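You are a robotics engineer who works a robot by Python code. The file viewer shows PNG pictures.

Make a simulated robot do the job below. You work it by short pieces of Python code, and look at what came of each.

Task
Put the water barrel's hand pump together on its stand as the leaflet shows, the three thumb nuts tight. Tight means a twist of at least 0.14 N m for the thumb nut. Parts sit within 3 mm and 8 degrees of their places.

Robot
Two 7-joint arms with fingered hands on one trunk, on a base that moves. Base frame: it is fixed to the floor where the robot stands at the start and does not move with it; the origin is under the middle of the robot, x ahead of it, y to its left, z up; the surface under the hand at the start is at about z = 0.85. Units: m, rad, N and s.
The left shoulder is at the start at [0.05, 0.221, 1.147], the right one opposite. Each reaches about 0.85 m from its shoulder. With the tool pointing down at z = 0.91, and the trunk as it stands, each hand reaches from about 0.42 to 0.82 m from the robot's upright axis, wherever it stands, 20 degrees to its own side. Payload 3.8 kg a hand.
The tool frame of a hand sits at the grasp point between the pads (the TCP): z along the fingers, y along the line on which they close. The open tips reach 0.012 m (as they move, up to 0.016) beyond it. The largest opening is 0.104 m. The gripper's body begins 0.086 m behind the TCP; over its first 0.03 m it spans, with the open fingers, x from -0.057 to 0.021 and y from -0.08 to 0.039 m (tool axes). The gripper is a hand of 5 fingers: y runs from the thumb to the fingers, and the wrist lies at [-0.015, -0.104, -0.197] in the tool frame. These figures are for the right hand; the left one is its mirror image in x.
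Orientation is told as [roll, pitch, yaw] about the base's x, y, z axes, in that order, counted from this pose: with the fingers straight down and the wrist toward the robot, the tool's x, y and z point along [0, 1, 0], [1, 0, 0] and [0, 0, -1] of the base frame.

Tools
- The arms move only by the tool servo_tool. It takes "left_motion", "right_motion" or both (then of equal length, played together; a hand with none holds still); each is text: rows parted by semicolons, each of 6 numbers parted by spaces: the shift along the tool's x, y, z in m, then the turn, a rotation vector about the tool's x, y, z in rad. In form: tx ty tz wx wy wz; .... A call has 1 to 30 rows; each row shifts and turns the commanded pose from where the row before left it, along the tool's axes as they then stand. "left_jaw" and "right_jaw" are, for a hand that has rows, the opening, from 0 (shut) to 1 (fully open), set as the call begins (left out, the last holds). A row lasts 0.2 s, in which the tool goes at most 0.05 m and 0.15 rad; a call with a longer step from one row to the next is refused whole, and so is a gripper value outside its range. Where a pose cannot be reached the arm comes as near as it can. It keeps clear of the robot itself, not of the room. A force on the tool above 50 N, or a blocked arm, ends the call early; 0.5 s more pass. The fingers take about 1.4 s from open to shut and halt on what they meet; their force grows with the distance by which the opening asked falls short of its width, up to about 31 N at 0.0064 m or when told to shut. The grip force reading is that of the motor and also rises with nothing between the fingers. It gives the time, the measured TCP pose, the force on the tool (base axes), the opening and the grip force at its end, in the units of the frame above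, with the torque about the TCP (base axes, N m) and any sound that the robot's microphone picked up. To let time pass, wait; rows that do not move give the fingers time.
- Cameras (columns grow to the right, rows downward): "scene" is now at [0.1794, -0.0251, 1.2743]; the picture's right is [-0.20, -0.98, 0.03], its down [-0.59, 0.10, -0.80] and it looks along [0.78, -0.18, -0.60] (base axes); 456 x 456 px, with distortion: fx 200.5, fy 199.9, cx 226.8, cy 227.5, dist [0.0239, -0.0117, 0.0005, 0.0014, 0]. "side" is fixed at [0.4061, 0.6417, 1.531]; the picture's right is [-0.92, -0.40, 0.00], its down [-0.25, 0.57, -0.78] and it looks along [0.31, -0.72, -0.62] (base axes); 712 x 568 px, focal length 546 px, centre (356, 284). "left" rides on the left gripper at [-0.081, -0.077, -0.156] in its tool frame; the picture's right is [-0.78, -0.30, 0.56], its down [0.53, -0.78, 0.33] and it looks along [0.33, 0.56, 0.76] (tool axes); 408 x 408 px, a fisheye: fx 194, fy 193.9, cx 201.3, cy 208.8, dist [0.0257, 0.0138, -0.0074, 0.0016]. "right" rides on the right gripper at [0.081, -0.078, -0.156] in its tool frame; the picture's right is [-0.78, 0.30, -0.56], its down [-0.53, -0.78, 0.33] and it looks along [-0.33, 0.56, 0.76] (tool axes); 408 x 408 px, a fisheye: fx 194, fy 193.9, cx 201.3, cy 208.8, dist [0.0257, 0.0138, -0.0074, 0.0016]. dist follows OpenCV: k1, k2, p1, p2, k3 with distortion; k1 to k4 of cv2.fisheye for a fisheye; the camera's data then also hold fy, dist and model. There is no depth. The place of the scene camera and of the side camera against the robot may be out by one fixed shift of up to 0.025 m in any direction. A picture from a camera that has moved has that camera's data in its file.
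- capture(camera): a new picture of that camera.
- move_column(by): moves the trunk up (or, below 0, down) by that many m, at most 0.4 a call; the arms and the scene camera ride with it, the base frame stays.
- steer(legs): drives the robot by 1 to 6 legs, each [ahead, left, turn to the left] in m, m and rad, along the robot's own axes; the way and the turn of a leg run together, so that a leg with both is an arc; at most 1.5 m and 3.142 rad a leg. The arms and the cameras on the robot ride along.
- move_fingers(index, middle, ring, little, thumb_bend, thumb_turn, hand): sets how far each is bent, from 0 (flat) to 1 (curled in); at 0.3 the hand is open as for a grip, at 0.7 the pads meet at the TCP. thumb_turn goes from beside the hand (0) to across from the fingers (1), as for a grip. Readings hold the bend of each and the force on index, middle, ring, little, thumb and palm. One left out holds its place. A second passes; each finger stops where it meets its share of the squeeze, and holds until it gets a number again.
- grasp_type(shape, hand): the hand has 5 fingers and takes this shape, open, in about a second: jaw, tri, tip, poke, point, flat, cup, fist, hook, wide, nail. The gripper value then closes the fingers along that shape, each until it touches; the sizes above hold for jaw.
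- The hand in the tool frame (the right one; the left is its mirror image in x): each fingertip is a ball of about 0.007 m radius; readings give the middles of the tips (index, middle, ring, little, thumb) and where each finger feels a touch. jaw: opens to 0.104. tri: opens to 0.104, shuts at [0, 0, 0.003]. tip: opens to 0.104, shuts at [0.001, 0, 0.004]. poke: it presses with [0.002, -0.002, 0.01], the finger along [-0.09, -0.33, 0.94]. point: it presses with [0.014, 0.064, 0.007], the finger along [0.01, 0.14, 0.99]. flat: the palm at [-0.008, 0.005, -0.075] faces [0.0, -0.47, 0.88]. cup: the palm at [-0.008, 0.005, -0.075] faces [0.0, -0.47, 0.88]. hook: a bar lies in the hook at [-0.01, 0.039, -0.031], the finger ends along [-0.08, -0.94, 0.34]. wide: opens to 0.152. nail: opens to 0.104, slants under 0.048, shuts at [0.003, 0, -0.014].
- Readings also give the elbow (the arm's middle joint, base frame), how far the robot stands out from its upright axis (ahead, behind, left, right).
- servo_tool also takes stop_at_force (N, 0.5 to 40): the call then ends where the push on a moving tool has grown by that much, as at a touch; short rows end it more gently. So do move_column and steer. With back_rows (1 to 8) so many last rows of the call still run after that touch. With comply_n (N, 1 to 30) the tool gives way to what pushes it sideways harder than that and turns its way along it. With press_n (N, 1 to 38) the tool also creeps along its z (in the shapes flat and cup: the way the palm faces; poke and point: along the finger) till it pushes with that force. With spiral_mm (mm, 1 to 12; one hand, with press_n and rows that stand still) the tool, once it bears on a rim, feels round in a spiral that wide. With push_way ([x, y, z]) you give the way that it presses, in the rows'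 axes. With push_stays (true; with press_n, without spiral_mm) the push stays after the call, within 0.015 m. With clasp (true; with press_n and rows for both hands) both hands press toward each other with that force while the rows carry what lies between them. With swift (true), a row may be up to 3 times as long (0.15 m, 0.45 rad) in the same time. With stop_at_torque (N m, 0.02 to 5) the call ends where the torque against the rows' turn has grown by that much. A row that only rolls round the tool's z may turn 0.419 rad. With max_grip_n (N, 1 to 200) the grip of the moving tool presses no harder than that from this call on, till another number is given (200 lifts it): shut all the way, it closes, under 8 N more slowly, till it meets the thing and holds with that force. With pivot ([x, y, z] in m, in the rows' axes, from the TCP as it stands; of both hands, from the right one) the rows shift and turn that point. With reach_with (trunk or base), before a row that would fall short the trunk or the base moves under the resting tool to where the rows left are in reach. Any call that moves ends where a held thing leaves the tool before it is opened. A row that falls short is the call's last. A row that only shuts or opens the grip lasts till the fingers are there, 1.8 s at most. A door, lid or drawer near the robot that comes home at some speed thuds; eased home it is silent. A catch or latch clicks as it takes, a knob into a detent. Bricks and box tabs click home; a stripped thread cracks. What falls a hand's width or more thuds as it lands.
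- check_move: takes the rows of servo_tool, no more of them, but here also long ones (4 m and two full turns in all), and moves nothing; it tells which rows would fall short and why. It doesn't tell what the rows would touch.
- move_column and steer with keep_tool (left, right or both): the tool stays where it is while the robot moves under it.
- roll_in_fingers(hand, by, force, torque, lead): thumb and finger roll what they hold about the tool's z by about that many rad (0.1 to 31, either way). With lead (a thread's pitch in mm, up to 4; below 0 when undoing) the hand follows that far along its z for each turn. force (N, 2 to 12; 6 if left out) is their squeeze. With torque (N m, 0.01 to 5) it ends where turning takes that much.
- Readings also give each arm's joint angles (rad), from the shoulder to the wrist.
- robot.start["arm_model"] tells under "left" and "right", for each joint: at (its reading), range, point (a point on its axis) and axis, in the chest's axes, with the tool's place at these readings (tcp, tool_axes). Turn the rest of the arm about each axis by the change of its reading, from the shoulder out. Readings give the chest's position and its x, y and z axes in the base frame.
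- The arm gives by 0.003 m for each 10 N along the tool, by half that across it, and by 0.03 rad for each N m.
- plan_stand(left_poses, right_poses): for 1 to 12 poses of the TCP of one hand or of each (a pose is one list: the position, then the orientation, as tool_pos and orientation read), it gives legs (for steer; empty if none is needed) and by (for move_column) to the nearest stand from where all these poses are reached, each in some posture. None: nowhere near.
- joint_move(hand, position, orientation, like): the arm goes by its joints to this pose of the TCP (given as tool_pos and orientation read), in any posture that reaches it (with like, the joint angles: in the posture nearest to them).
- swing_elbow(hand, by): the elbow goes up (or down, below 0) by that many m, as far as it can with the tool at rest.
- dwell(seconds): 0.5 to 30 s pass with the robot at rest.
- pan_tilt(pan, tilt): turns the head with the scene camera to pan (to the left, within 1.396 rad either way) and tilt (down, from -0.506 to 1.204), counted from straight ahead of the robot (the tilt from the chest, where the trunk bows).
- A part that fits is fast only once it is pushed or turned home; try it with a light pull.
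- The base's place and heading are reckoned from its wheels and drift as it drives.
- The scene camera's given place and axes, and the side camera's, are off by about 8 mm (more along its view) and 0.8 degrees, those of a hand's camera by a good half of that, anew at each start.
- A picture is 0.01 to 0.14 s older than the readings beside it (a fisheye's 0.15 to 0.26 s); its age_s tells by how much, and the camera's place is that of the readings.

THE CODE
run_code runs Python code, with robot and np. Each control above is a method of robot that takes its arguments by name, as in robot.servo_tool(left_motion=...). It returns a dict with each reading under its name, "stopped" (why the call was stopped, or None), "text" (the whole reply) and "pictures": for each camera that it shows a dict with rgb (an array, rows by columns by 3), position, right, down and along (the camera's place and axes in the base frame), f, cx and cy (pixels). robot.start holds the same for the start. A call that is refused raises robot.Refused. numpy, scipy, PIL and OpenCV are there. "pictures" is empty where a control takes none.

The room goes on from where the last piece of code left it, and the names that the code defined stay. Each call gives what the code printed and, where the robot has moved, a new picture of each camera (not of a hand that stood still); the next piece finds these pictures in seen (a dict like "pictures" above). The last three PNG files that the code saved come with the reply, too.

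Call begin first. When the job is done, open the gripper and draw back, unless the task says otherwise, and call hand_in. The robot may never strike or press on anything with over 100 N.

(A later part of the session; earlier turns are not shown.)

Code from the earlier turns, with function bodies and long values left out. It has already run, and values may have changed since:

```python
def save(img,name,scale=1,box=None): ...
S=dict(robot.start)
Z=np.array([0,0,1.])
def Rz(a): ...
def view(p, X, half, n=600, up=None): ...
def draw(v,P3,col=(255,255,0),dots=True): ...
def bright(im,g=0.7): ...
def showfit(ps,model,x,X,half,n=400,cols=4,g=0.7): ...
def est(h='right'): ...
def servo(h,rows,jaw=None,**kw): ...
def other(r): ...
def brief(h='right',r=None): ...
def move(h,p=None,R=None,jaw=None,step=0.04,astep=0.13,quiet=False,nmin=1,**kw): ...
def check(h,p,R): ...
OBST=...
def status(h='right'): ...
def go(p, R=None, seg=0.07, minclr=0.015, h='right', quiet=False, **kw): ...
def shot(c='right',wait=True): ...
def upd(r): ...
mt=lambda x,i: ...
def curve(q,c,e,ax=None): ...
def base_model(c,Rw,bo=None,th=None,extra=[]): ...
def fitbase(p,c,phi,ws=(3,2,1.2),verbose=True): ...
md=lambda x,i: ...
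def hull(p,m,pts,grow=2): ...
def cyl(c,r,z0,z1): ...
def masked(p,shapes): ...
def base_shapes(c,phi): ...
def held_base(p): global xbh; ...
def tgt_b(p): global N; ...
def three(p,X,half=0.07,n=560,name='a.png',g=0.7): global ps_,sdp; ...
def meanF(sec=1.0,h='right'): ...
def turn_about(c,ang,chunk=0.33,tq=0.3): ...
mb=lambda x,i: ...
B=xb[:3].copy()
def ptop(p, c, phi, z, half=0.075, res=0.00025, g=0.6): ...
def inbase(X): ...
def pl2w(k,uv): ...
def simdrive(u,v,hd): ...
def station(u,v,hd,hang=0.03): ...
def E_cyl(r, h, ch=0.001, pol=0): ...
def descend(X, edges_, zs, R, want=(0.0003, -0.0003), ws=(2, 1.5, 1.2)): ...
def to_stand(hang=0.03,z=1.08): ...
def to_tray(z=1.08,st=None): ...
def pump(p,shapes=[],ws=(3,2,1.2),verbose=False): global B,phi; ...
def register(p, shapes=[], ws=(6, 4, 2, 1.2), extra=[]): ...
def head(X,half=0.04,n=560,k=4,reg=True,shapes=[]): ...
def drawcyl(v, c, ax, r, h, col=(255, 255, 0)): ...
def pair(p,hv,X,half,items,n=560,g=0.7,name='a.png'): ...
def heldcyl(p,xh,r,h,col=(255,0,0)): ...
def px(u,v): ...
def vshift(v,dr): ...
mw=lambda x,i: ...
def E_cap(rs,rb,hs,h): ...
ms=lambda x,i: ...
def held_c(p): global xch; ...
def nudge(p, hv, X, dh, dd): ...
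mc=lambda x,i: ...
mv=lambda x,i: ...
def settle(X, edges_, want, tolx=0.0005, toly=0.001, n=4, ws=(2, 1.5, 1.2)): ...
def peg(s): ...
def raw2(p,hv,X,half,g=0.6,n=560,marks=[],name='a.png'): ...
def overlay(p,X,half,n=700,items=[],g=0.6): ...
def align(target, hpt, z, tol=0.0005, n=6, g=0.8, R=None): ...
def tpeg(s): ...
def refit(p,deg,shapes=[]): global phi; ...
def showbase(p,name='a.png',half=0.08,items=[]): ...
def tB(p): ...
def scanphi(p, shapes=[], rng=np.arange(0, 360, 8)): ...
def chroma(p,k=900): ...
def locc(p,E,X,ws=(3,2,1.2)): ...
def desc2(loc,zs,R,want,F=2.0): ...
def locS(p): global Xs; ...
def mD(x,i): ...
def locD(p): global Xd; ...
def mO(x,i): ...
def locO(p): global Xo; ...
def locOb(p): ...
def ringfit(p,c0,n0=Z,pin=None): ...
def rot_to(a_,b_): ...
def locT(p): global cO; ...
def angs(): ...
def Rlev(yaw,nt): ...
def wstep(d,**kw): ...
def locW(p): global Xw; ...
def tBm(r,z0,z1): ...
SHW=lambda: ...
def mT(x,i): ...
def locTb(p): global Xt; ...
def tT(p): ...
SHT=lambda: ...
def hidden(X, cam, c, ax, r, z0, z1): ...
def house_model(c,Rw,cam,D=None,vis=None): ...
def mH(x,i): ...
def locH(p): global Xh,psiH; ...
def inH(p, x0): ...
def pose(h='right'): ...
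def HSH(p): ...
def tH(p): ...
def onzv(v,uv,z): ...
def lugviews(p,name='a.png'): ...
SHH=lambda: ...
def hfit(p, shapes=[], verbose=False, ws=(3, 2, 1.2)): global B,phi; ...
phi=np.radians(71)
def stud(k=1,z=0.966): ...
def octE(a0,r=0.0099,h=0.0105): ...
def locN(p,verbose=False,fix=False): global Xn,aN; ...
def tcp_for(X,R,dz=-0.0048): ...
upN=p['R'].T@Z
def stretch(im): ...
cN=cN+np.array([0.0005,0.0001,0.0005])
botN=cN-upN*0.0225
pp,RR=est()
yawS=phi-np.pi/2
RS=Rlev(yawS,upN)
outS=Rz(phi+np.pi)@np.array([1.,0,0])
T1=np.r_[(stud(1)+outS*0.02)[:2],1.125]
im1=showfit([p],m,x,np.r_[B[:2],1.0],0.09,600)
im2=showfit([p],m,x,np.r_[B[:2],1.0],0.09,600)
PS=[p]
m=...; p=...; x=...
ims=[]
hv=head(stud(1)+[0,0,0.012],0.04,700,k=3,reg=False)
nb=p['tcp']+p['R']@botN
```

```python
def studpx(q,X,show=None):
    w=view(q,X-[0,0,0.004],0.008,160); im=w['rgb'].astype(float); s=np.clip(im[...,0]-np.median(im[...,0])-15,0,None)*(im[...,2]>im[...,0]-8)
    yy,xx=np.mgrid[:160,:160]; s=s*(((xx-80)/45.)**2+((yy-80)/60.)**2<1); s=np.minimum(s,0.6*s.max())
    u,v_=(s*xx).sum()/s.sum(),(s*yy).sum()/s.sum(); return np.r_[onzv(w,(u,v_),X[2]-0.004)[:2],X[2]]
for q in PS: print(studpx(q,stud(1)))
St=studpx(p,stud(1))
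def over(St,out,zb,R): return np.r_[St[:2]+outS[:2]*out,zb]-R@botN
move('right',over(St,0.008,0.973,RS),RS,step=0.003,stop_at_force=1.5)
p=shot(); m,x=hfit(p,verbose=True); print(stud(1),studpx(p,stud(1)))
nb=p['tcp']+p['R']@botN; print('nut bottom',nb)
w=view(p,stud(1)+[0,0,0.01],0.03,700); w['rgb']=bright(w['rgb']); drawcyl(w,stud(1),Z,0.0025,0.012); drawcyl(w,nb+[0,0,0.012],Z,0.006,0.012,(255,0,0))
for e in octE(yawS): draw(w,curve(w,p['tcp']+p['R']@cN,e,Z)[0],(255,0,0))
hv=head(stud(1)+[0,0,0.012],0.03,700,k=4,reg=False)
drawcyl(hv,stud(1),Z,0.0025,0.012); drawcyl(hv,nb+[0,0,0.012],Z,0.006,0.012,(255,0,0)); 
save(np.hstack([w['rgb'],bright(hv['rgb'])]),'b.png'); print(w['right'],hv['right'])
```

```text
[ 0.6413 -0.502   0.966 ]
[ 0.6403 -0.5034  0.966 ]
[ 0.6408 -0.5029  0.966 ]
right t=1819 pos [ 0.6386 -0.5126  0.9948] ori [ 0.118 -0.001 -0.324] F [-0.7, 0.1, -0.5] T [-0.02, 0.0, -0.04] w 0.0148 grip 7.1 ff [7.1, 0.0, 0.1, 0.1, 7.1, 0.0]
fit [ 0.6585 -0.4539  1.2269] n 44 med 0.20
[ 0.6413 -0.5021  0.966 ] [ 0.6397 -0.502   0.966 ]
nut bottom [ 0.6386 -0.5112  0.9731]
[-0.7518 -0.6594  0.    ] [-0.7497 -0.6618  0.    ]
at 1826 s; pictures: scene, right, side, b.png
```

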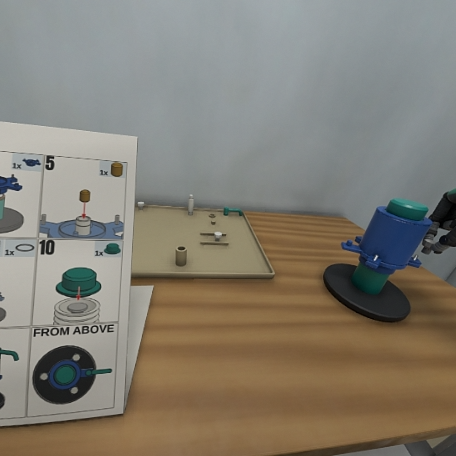

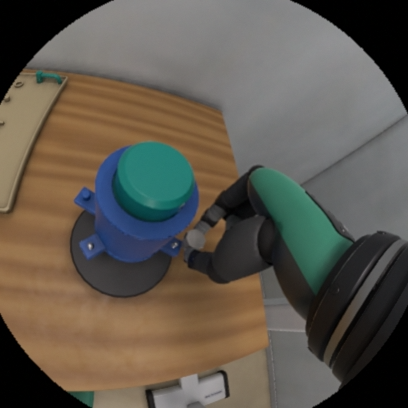

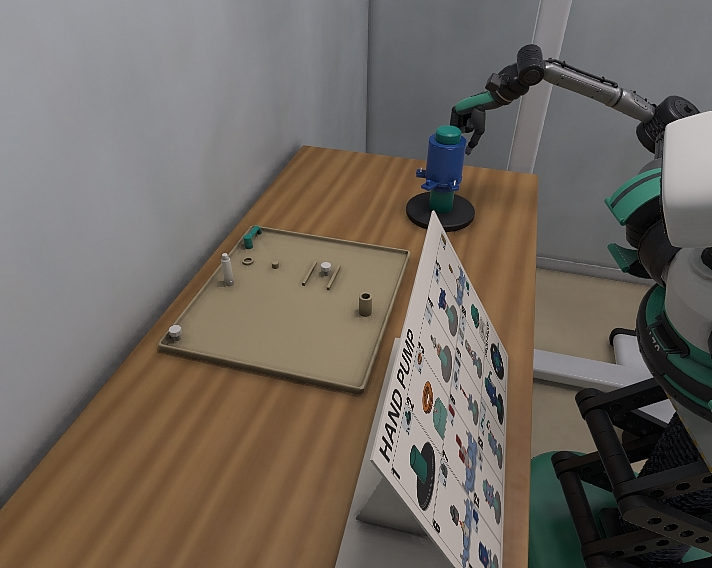

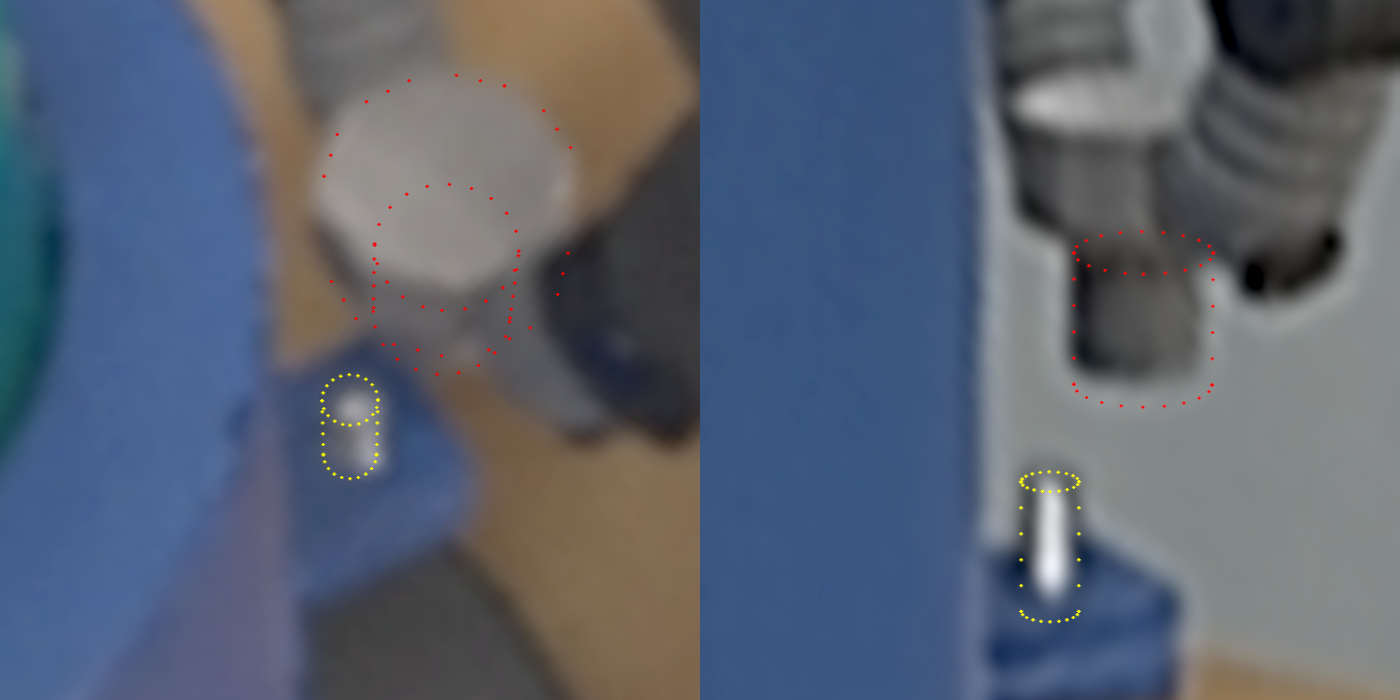

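```python
St=np.array([0.6403,-0.5020,0.966])
move('right',over(St,0.0,0.9705,RS),RS,step=0.002,stop_at_force=1.5)
def both(k=3,half=0.03,marks=True):
    global p,hv,nb
    p=shot(); m,x=hfit(p); nb=p['tcp']+p['R']@botN; print('stud',stud(1),'phi %.1f'%np.degrees(phi),'nut bottom',nb,'ff',S['right_finger forces'])
    w=view(p,stud(1)+[0,0,0.01],half,700); w['rgb']=bright(w['rgb'])
    hv=head(stud(1)+[0,0,0.012],half,700,k=k,reg=False); hv['rgb']=bright(hv['rgb'])
    if marks:
        drawcyl(w,stud(1),Z,0.0025,0.012)
        for e in octE(yawS): draw(w,curve(w,p['tcp']+p['R']@cN,e,Z)[0],(255,0,0))
        drawcyl(hv,stud(1),Z,0.0025,0.012); drawcyl(hv,nb+[0,0,0.012],Z,0.006,0.012,(255,0,0))
    save(np.hstack([w['rgb'],hv['rgb']]),'b.png')
both()
```

```text
right t=1827 pos [ 0.6406 -0.5044  0.9922] ori [ 0.118 -0.001 -0.324] F [0.1, 0.3, 0.3] T [0.01, 0.03, -0.03] w 0.0138 grip 7.1 ff [7.2, 0.0, 0.0, 0.1, 6.9, 0.0]
stud [ 0.6406 -0.5019  0.966 ] phi 69.9 nut bottom [ 0.6406 -0.5028  0.9709] ff [7.2, 0.0, 0.0, 0.1, 6.9, 0.1]
at 1833 s; pictures: scene, right, side, b.png
```

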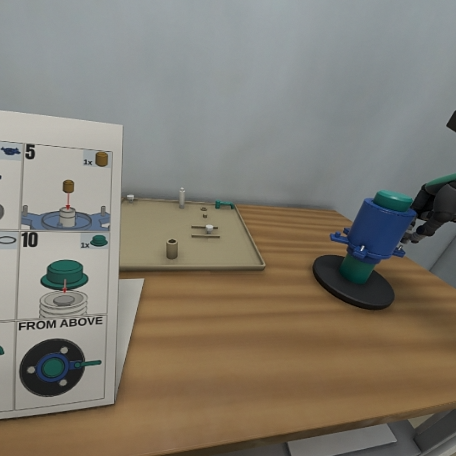

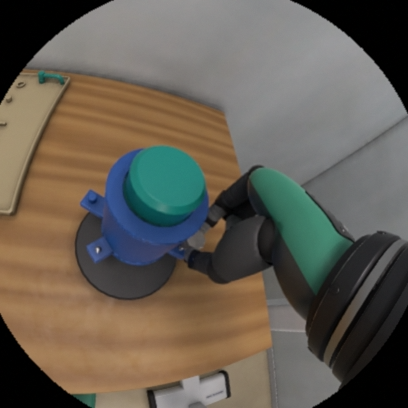

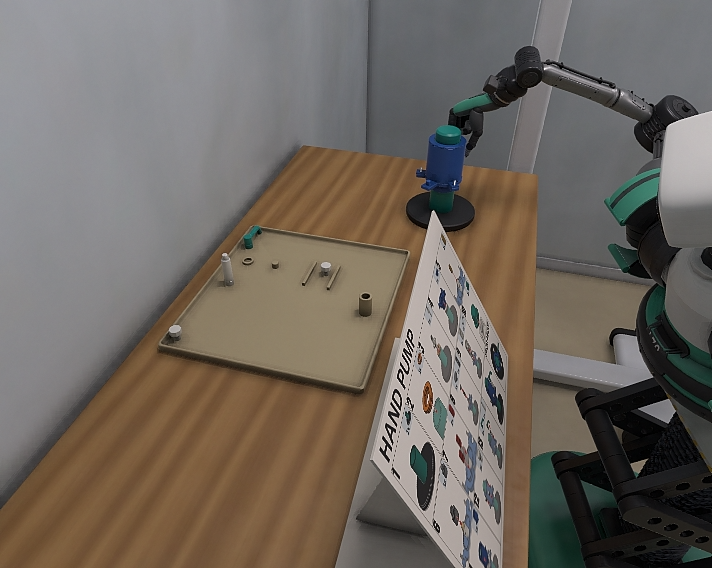

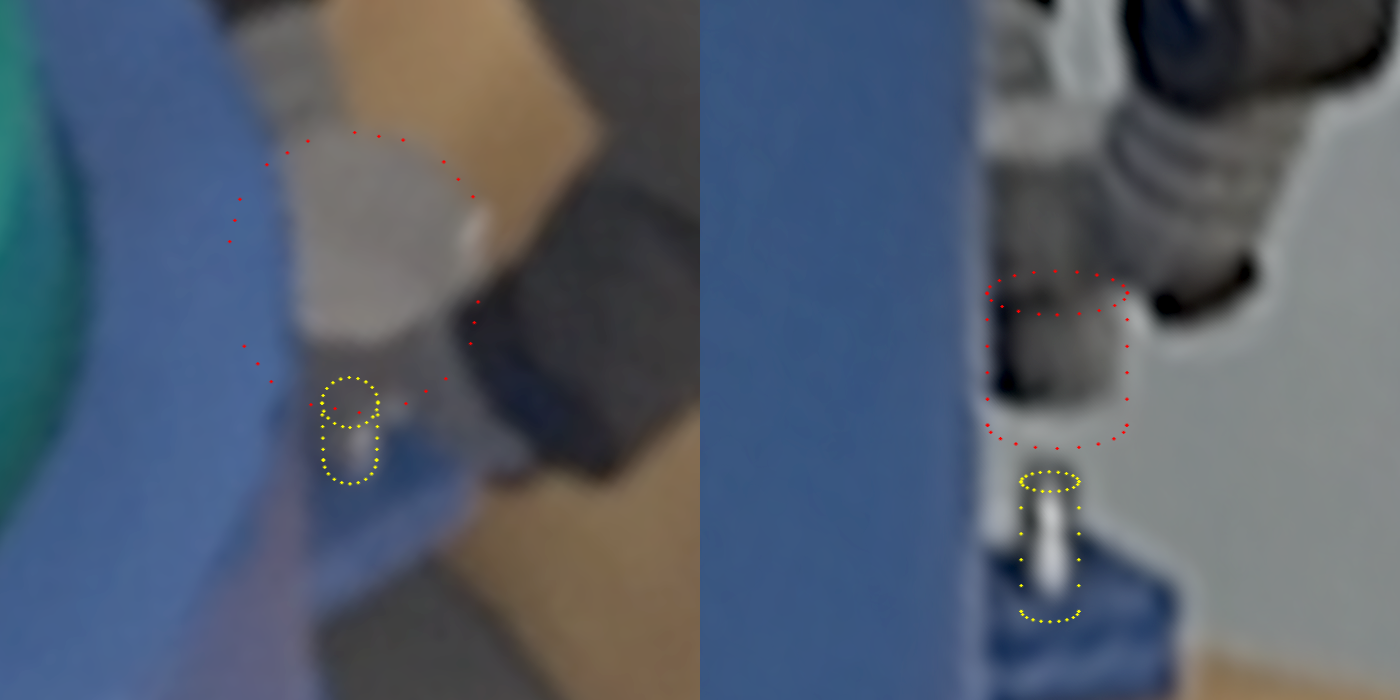

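```python
r=wstep([[-0.0002,0.0002,-0.001]]*2+[[0,0,-0.001]]*8,stop_at_force=1.5); brief(); meanF(1.0); print(S.get('right_touch'))
both()
```

```text
>> stopped in row 9 (right hand): the force on the tool changed by as much as was asked; the commanded pose now lies on the row's line, as far along as the tool got
right t=1835 pos [ 0.6403 -0.5046  0.9861] ori [ 0.117 -0.004 -0.325] F [-0.3, 0.3, 0.7] T [0.01, -0.03, 0.01] w 0.0141 grip 7.2 ff [7.2, 0.0, 0.0, 0.0, 6.9, 0.0]
meanF [0.3, 0.18, 1.5] T [-0.02, 0.02, -0.01] pos [0.6403, -0.5046, 0.9861]
[[0.0003, 0.0097, 0.0041], None, None, None, [0.0014, -0.0091, 0.0033]]
stud [ 0.642  -0.5025  0.966 ] phi 70.3 nut bottom [ 0.6405 -0.5019  0.9651] ff [7.1, 0.0, 0.0, 0.0, 7.0, 0.1]
at 1841 s; pictures: scene, right, side, b.png
```

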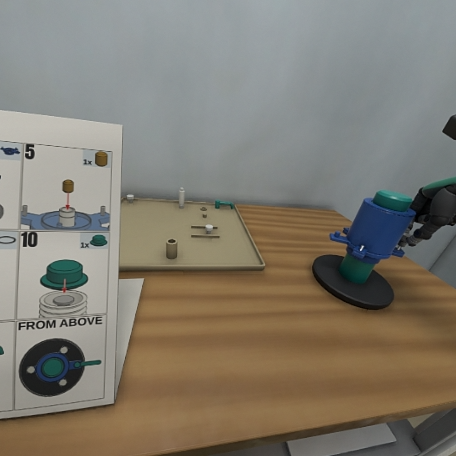

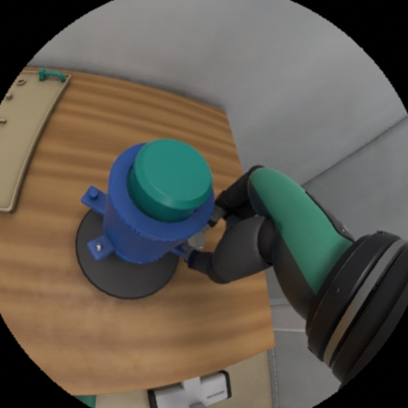

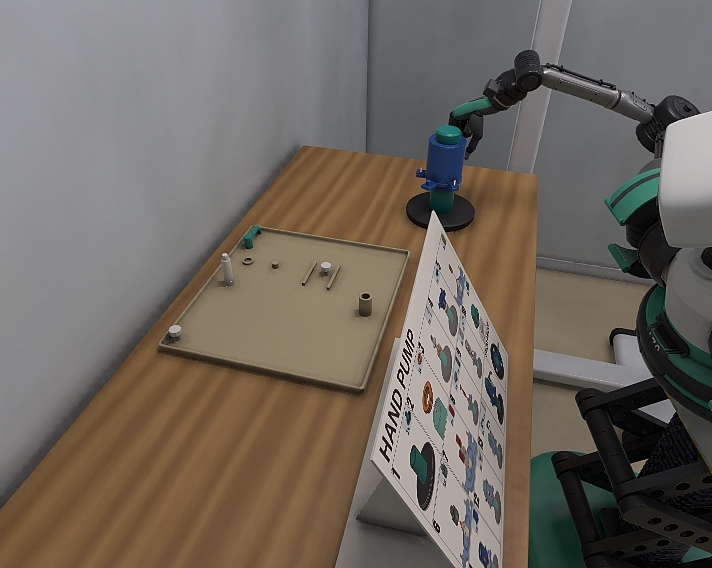

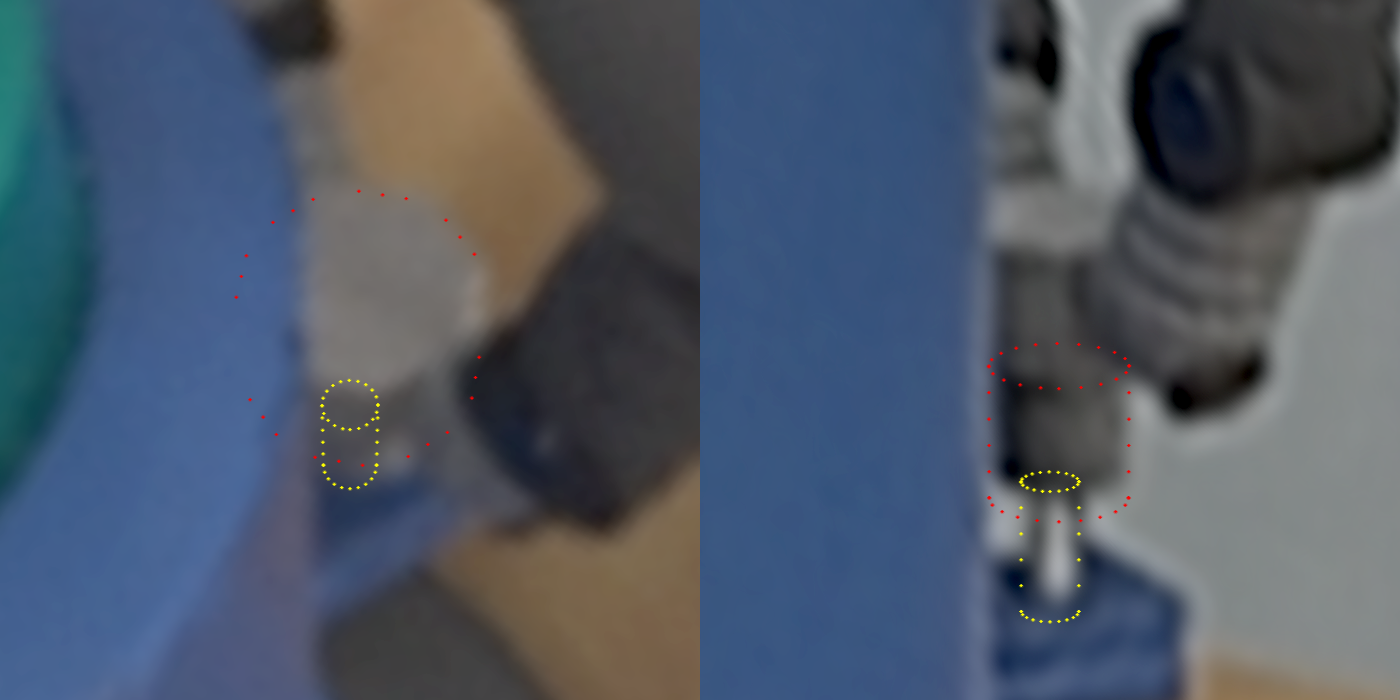

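```python
dn=(est()[1].T@(-Z)).round(4).tolist(); print(dn)
r=servo('right',[np.zeros(6)]*8,press_n=3,push_way=dn); brief(); meanF(1.0); print(S.get('right_touch'),S['right_fingertips'][0],S['right_fingertips'][4])
both()
```

```text
[-0.1172, -0.004, 0.9931]
right t=1843 pos [ 0.6402 -0.5042  0.9857] ori [ 0.117 -0.004 -0.325] F [0.1, -1.1, 2.3] T [0.01, 0.01, -0.02] w 0.0141 grip 6.8 ff [7.1, 0.1, 0.1, 0.1, 7.2, 0.0]
meanF [-0.1, -0.45, 2.55] T [-0.01, 0.01, -0.02] pos [0.6402, -0.5041, 0.9857]
[[0.0011, 0.0103, 0.0038], None, None, None, [0.0011, -0.0104, 0.0035]] [-0.0002, 0.0136, 0.003] [0.0002, -0.0162, 0.0029]
stud [ 0.6404 -0.5044  0.966 ] phi 69.2 nut bottom [ 0.6403 -0.5025  0.9632] ff [7.2, 0.0, 0.1, 0.1, 7.1, 0.0]
at 1849 s; pictures: scene, side, b.png
```

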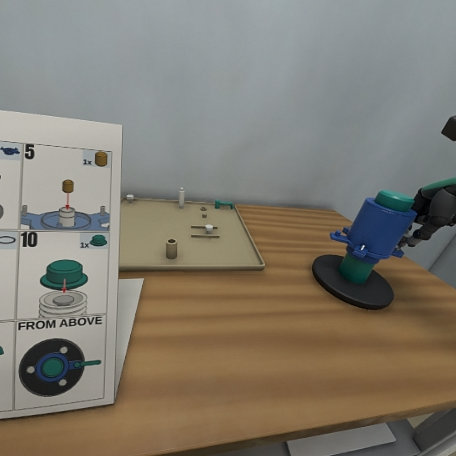

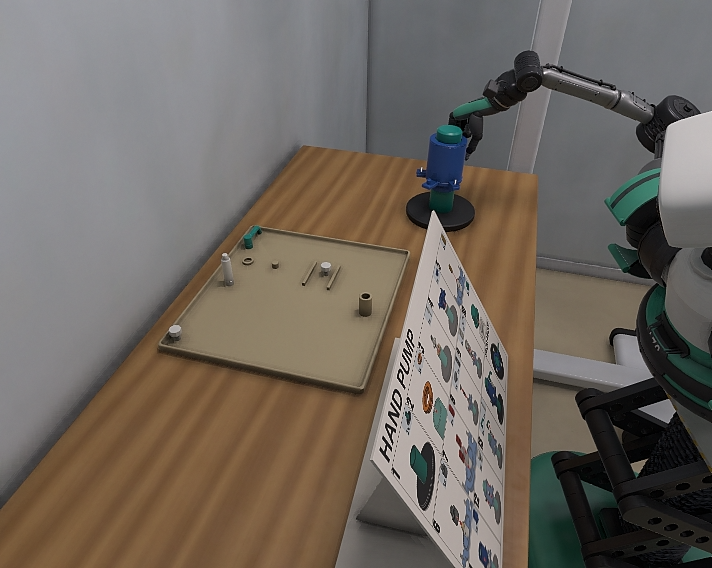

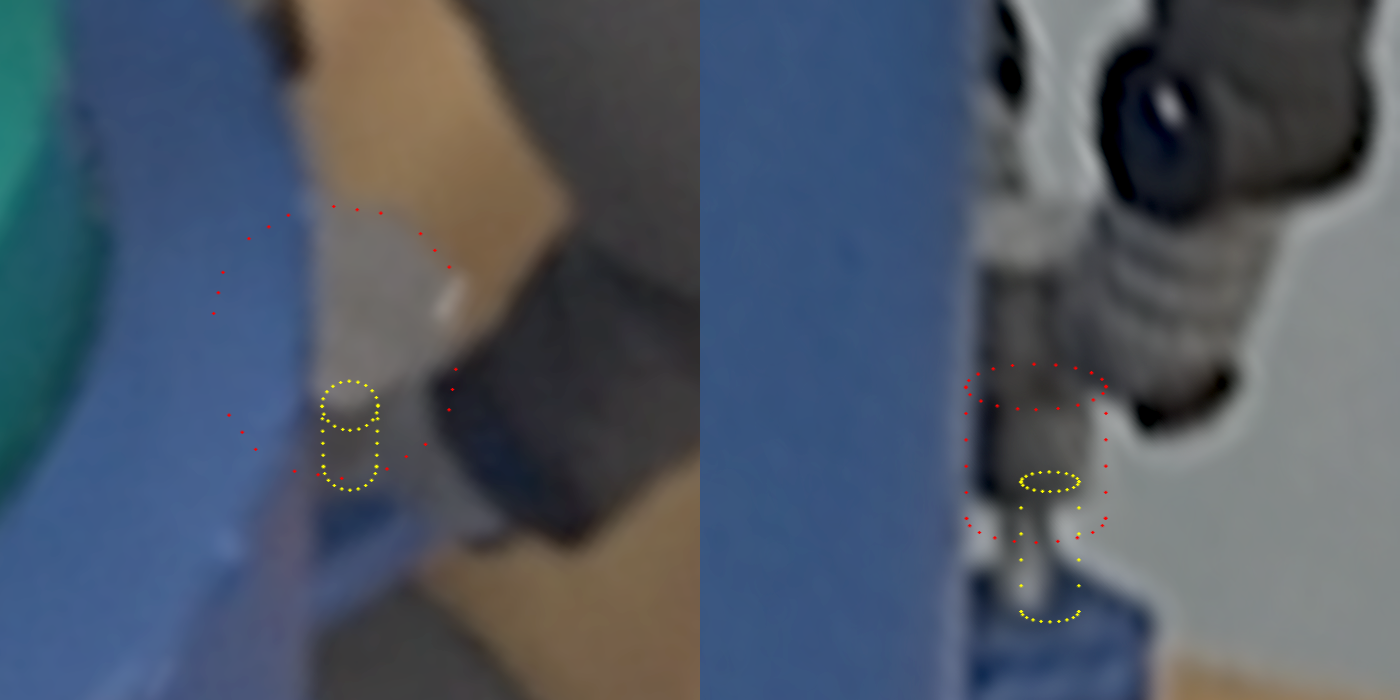

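```python
farS=np.array([0.66,-0.75,0]); rgtS=np.array([-0.75,-0.66,0])
P0=np.array([0.6403,-0.5046,0.9861])
def tap(P0,df,dr,F=2.0,deep=0.006):
    pp=est()[0]; tgt=P0+farS*df+rgtS*dr
    wstep([[0,0,(P0[2]+0.004-pp[2])/2]]*2)
    move('right',tgt+[0,0,0.003],RS,step=0.001,quiet=True,nmin=2)
    import io,contextlib
    with contextlib.redirect_stdout(io.StringIO()):
        r=wstep([[0,0,-0.001]]*int(3+deep*1000),stop_at_force=F)
    upd(robot.dwell(seconds=0.8)); pp=np.array(S['right_tool_pos'])
    print('tap far %.1f right %.1f -> d(far,right,z) mm'%(df*1e3,dr*1e3),np.round([(pp-P0)@farS*1e3,(pp-P0)@rgtS*1e3,(pp-P0)[2]*1e3],1),'F',S['right_mean force'],bool(r['stopped']),S.get('heard') if 'heard' in r else '')
    return pp
tap(P0,0.0011,0.0)
both()
```

```text
tap far 1.1 right 0.0 -> d(far,right,z) mm [-0.5 -1.5 -6.6] F [-0.84, -0.69, 0.18] False 
stud [ 0.6407 -0.5015  0.966 ] phi 69.1 nut bottom [ 0.6407 -0.5024  0.958 ] ff [7.0, 0.1, 0.0, 0.1, 7.2, 0.1]
at 1858 s; pictures: scene, right, side, b.png
```

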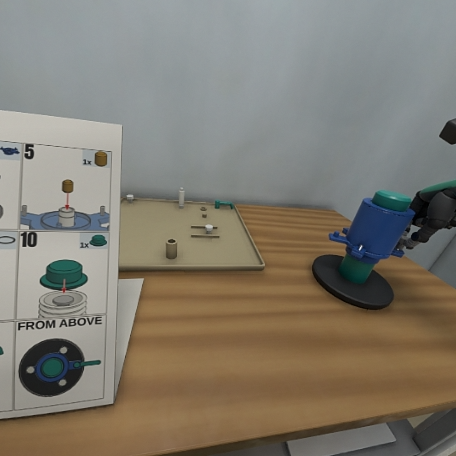

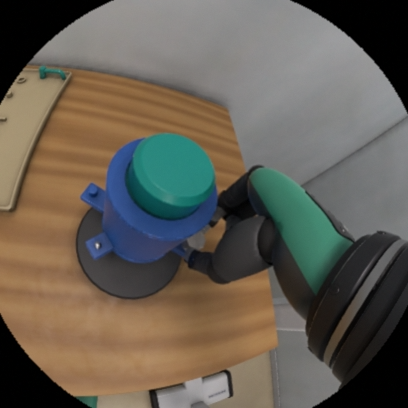

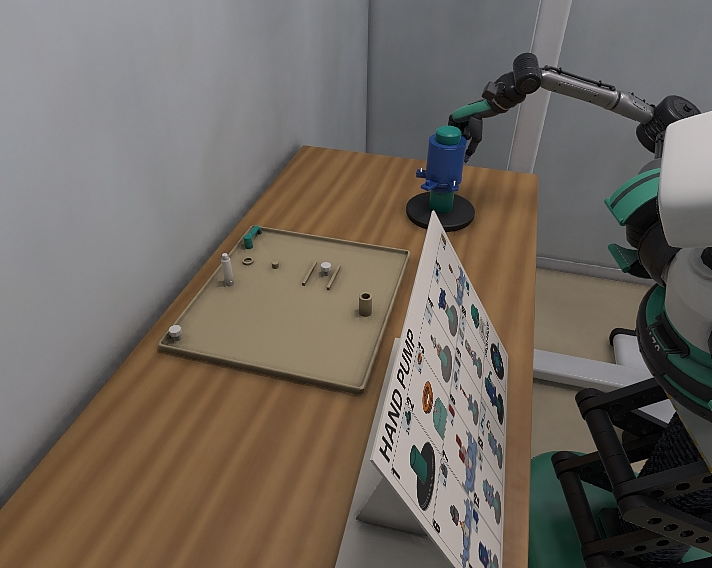

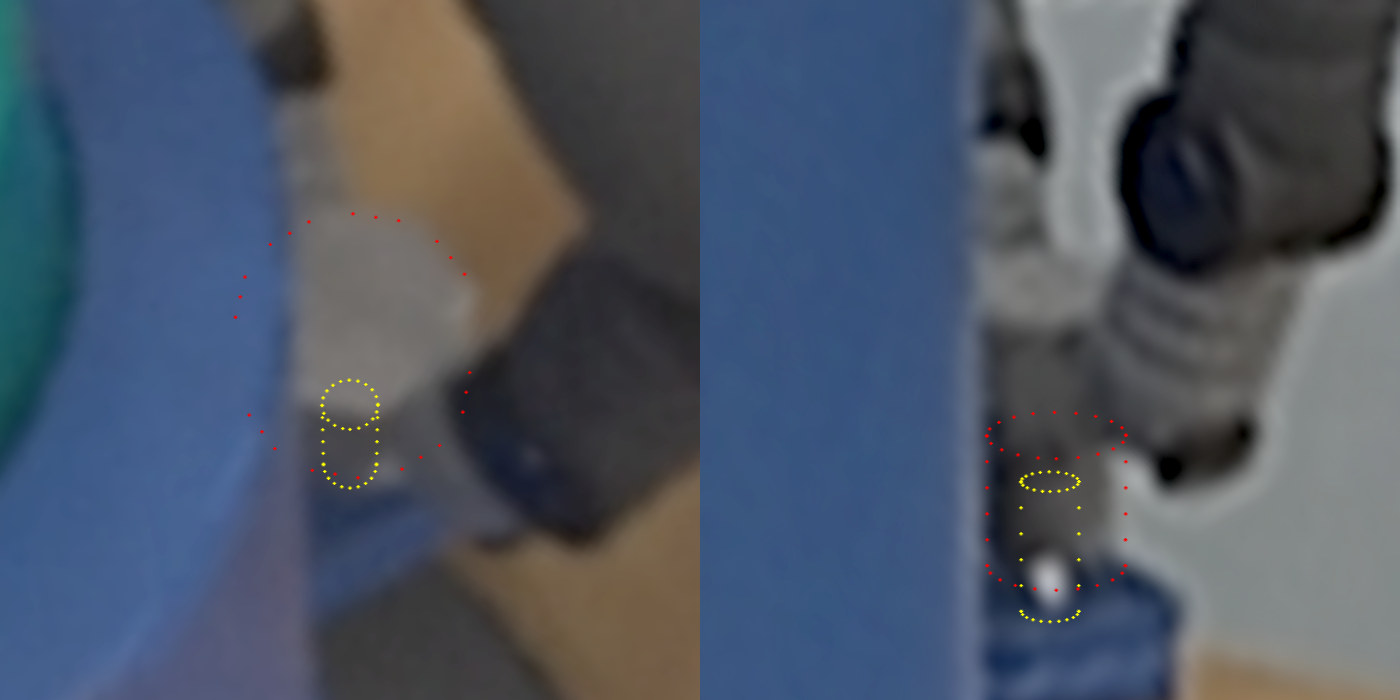

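```python
r=wstep([[0,0,-0.0007]]*8,stop_at_force=2.0); brief(); meanF(1.0); print(S.get('right_touch'))
both(marks=False)
```

```text
>> stopped in row 4 (right hand): the force on the tool changed by as much as was asked; the commanded pose now lies on the row's line, as far along as the tool got
right t=1860 pos [ 0.6412 -0.5034  0.9791] ori [ 0.125  0.006 -0.324] F [-0.4, -0.8, 1.4] T [0.0, -0.03, -0.01] w 0.0141 grip 7.1 ff [7.4, 0.0, 0.1, 0.0, 7.2, 0.1]
meanF [-0.09, -0.41, 1.19] T [-0.01, -0.01, 0.02] pos [0.6412, -0.5033, 0.9791]
[[0.0009, 0.0082, 0.0046], None, None, None, [0.0012, -0.0106, 0.0029]]
stud [ 0.641  -0.5015  0.966 ] phi 69.3 nut bottom [ 0.6409 -0.5021  0.9577] ff [7.3, 0.0, 0.0, 0.0, 7.2, 0.0]
at 1866 s; pictures: scene, side, b.png
```

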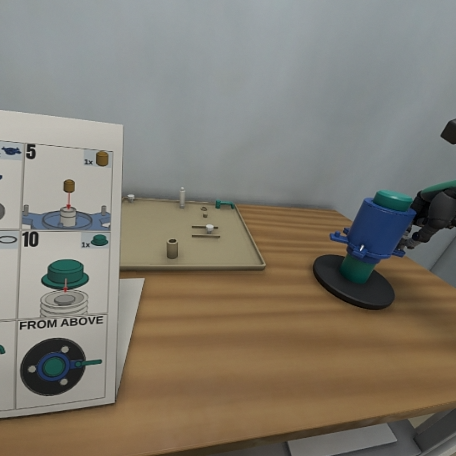

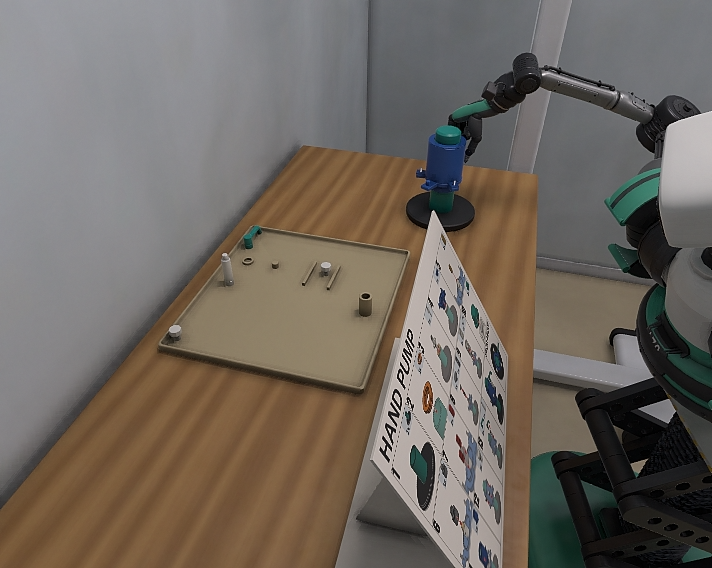

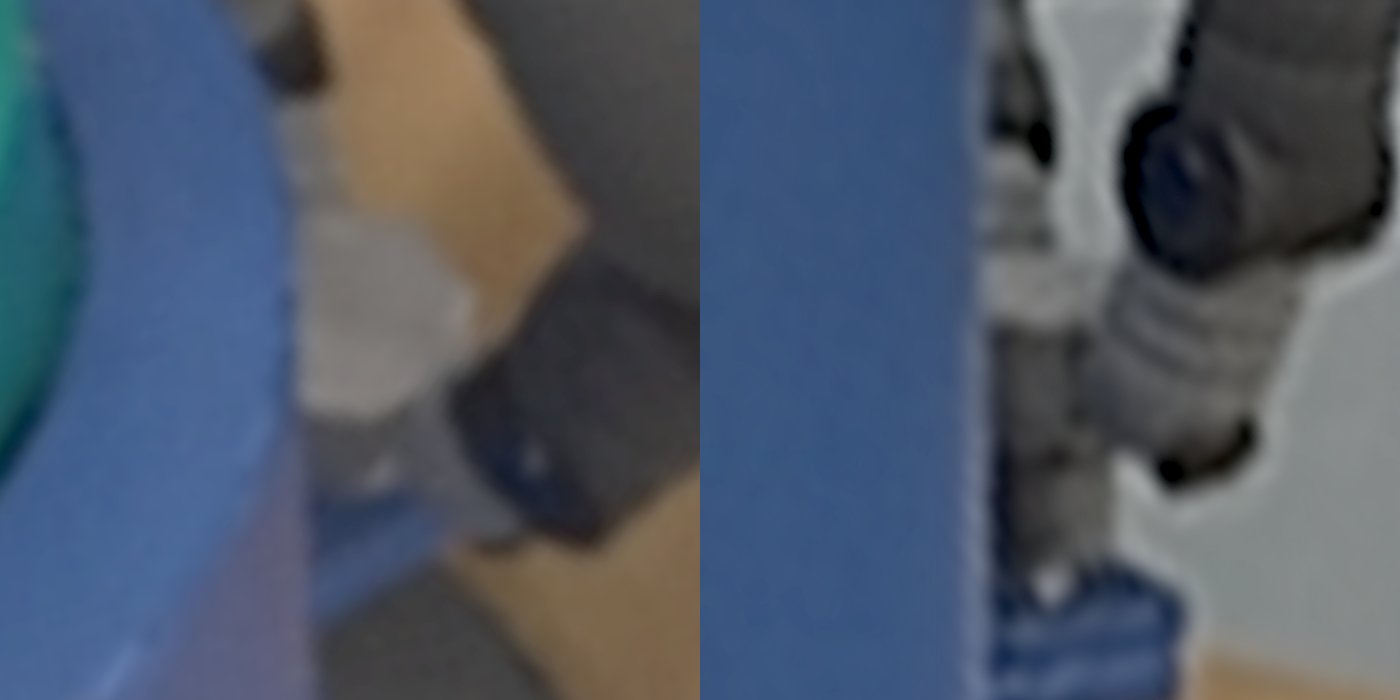

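```python
def roll(by,**kw):
    r=robot.roll_in_fingers(hand='right',by=by,**kw); other(r); brief(); return r
r=roll(1.6,force=5,torque=0.06,lead=1.0); print(r['text'])
both(marks=False)
```

```text
>> fingers rolled: 1.379 | strokes: 5 | stopped: it turns too hard, or the strokes slip, at about 0.01 N m
right t=1921 pos [ 0.6409 -0.5031  0.9787] ori [ 0.113 -0.039  0.026] F [-0.5, -0.5, -1.1] T [-0.01, 0.0, 0.0] w 0.0350 grip 0.0 ff [0.0, 0.0, 0.1, 0.0, 0.0, 0.1]
time_s: 1920.8
left_tool_pos: [0.0255, 0.4673, 0.9177]
left_orientation: [0.001, -0.002, 1.208]
left_force: [-0.4, 0.4, 0.6]
left_torque: [0.02, 0.0, 0.0]
left_width: 0.1037
left_finger_force: 0.0
left_shape: jaw
left_bend: [0.3, 0.3, 0.3, 0.3, 0.3, 0.97]
left_finger forces: [0.0, 0.0, 0.1, 0.0, 0.0, 0.0]
left_fingertips: [[-0.0066, 0.0571, 0.0023], [0.0115, 0.0592, 0.0037], [0.0277, 0.0608, -0.0004], [0.0429, 0.0573, -0.0192], [0.0004, -0.0594, 0.002]]
left_joint angles: [2.154, 2.557, -1.272, 2.211, 1.398, -1.464, 0.386]
left_elbow: [-0.2128, 0.1529, 0.959]
right_tool_pos: [0.6409, -0.5031, 0.9787]
right_orientation: [0.113, -0.039, 0.026]
right_force: [-0.5, -0.5, -1.1]
right_torque: [-0.01, 0.0, 0.0]
right_width: 0.035
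right_finger_force: 0.0
right_shape: tip
right_bend: [0.55, 0.93, 0.95, 0.96, 0.55, 1.0]
right_finger forces: [0.0, 0.0, 0.1, 0.0, 0.0, 0.1]
right_fingertips: [[0.0003, 0.0249, 0.0046], [-0.0089, -0.0034, -0.0464], [-0.0248, -0.0068, -0.0556], [-0.0362, -0.0078, -0.0619], [0.0, -0.0261, 0.0035]]
right_joint angles: [1.581, 2.152, -0.925, 1.979, 1.772, -1.168, 0.354]
right_elbow: [0.2268, -0.6226, 1.0699]
trunk travel left (down, up): [-0.108, 0.349]
robot x, y, heading: [0.0633, -0.1726, 0.411]
stands out: [0.444, 0.352, 0.68, 0.611]
chest position: [0.1178, -0.1457, 1.024]
chest axes: [[0.8713, 0.3796, -0.3111], [-0.3993, 0.9168, 0.0002], [0.2853, 0.1241, 0.9504]]
head pan, tilt: [-0.449, 0.19]
fingers rolled: 1.379
strokes: 5
stopped: it turns too hard, or the strokes slip, at about 0.01 N m
stud [ 0.641  -0.5005  0.966 ] phi 72.7 nut bottom [ 0.6404 -0.5019  0.9573] ff [0.1, 0.0, 0.0, 0.1, 0.0, 0.0]
at 1926 s; pictures: scene, right, side, b.png
```

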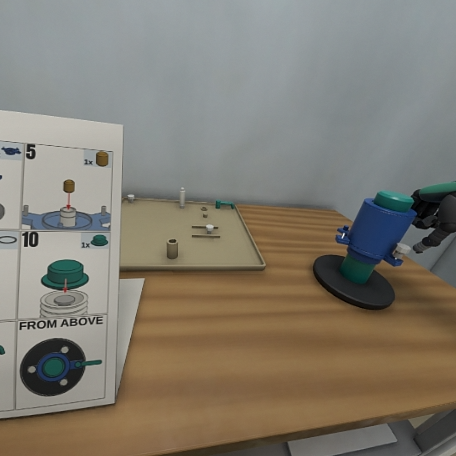

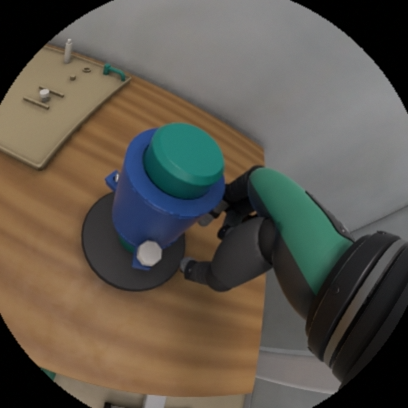

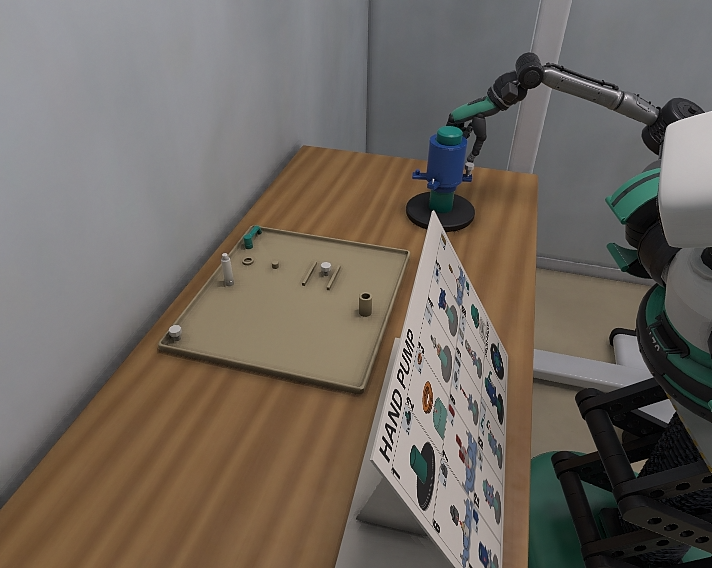

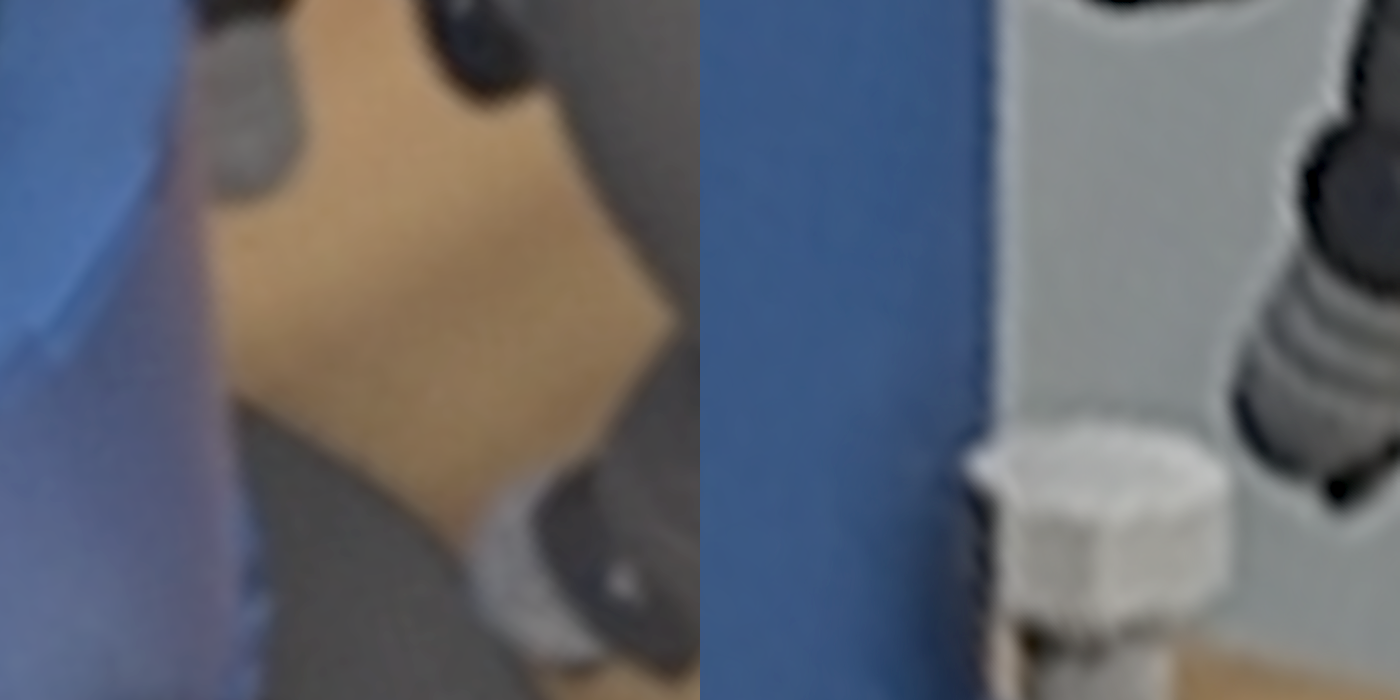

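```python
print(OBST)
r=wstep([[0.001,-0.004,0.002]]*4,stop_at_force=2); brief()
r=wstep([[0,0,0.01]]*3,stop_at_force=2); brief()
p=shot(); phi=np.radians(25); 
m,x=hfit(p,verbose=True,ws=(5,3,2,1.2)); print(B,np.degrees(phi))
im=showfit([p],m,x,np.r_[B[:2],1.0],0.09,700)
hv=head(stud(1)+[0,0,0.0],0.03,700,k=4,reg=False); hv['rgb']=bright(hv['rgb'])
save(np.hstack([im,hv['rgb']]),'a.png')
```

```text
{'pump': (array([ 0.659 , -0.4525]), 0.065, 0.975), 'riser': (array([ 0.954, -0.02 ]), 0.008, 0.93), 'core': (array([ 0.6585, -0.4545]), 0.041, 1.06), 'holder': (array([ 0.6809, -0.0513]), 0.012, 0.9)}
right t=1927 pos [ 0.6448 -0.5199  0.9867] ori [ 0.113 -0.038  0.024] F [0.2, -0.3, 0.9] T [0.01, -0.02, -0.03] w 0.0350 grip 0.0 ff [0.0, 0.1, 0.0, 0.1, 0.0, 0.0]
right t=1929 pos [ 0.6449 -0.5203  1.0164] ori [ 0.113 -0.038  0.023] F [0.3, 0.7, 0.3] T [0.0, -0.01, 0.01] w 0.0350 grip 0.1 ff [0.1, 0.0, 0.0, 0.1, 0.1, 0.0]
fit [ 0.657  -0.4512  0.3857] n 38 med 0.21
[ 0.657  -0.4512  0.9508] 22.09811107518197
at 1935 s; pictures: scene, right, side, a.png
```

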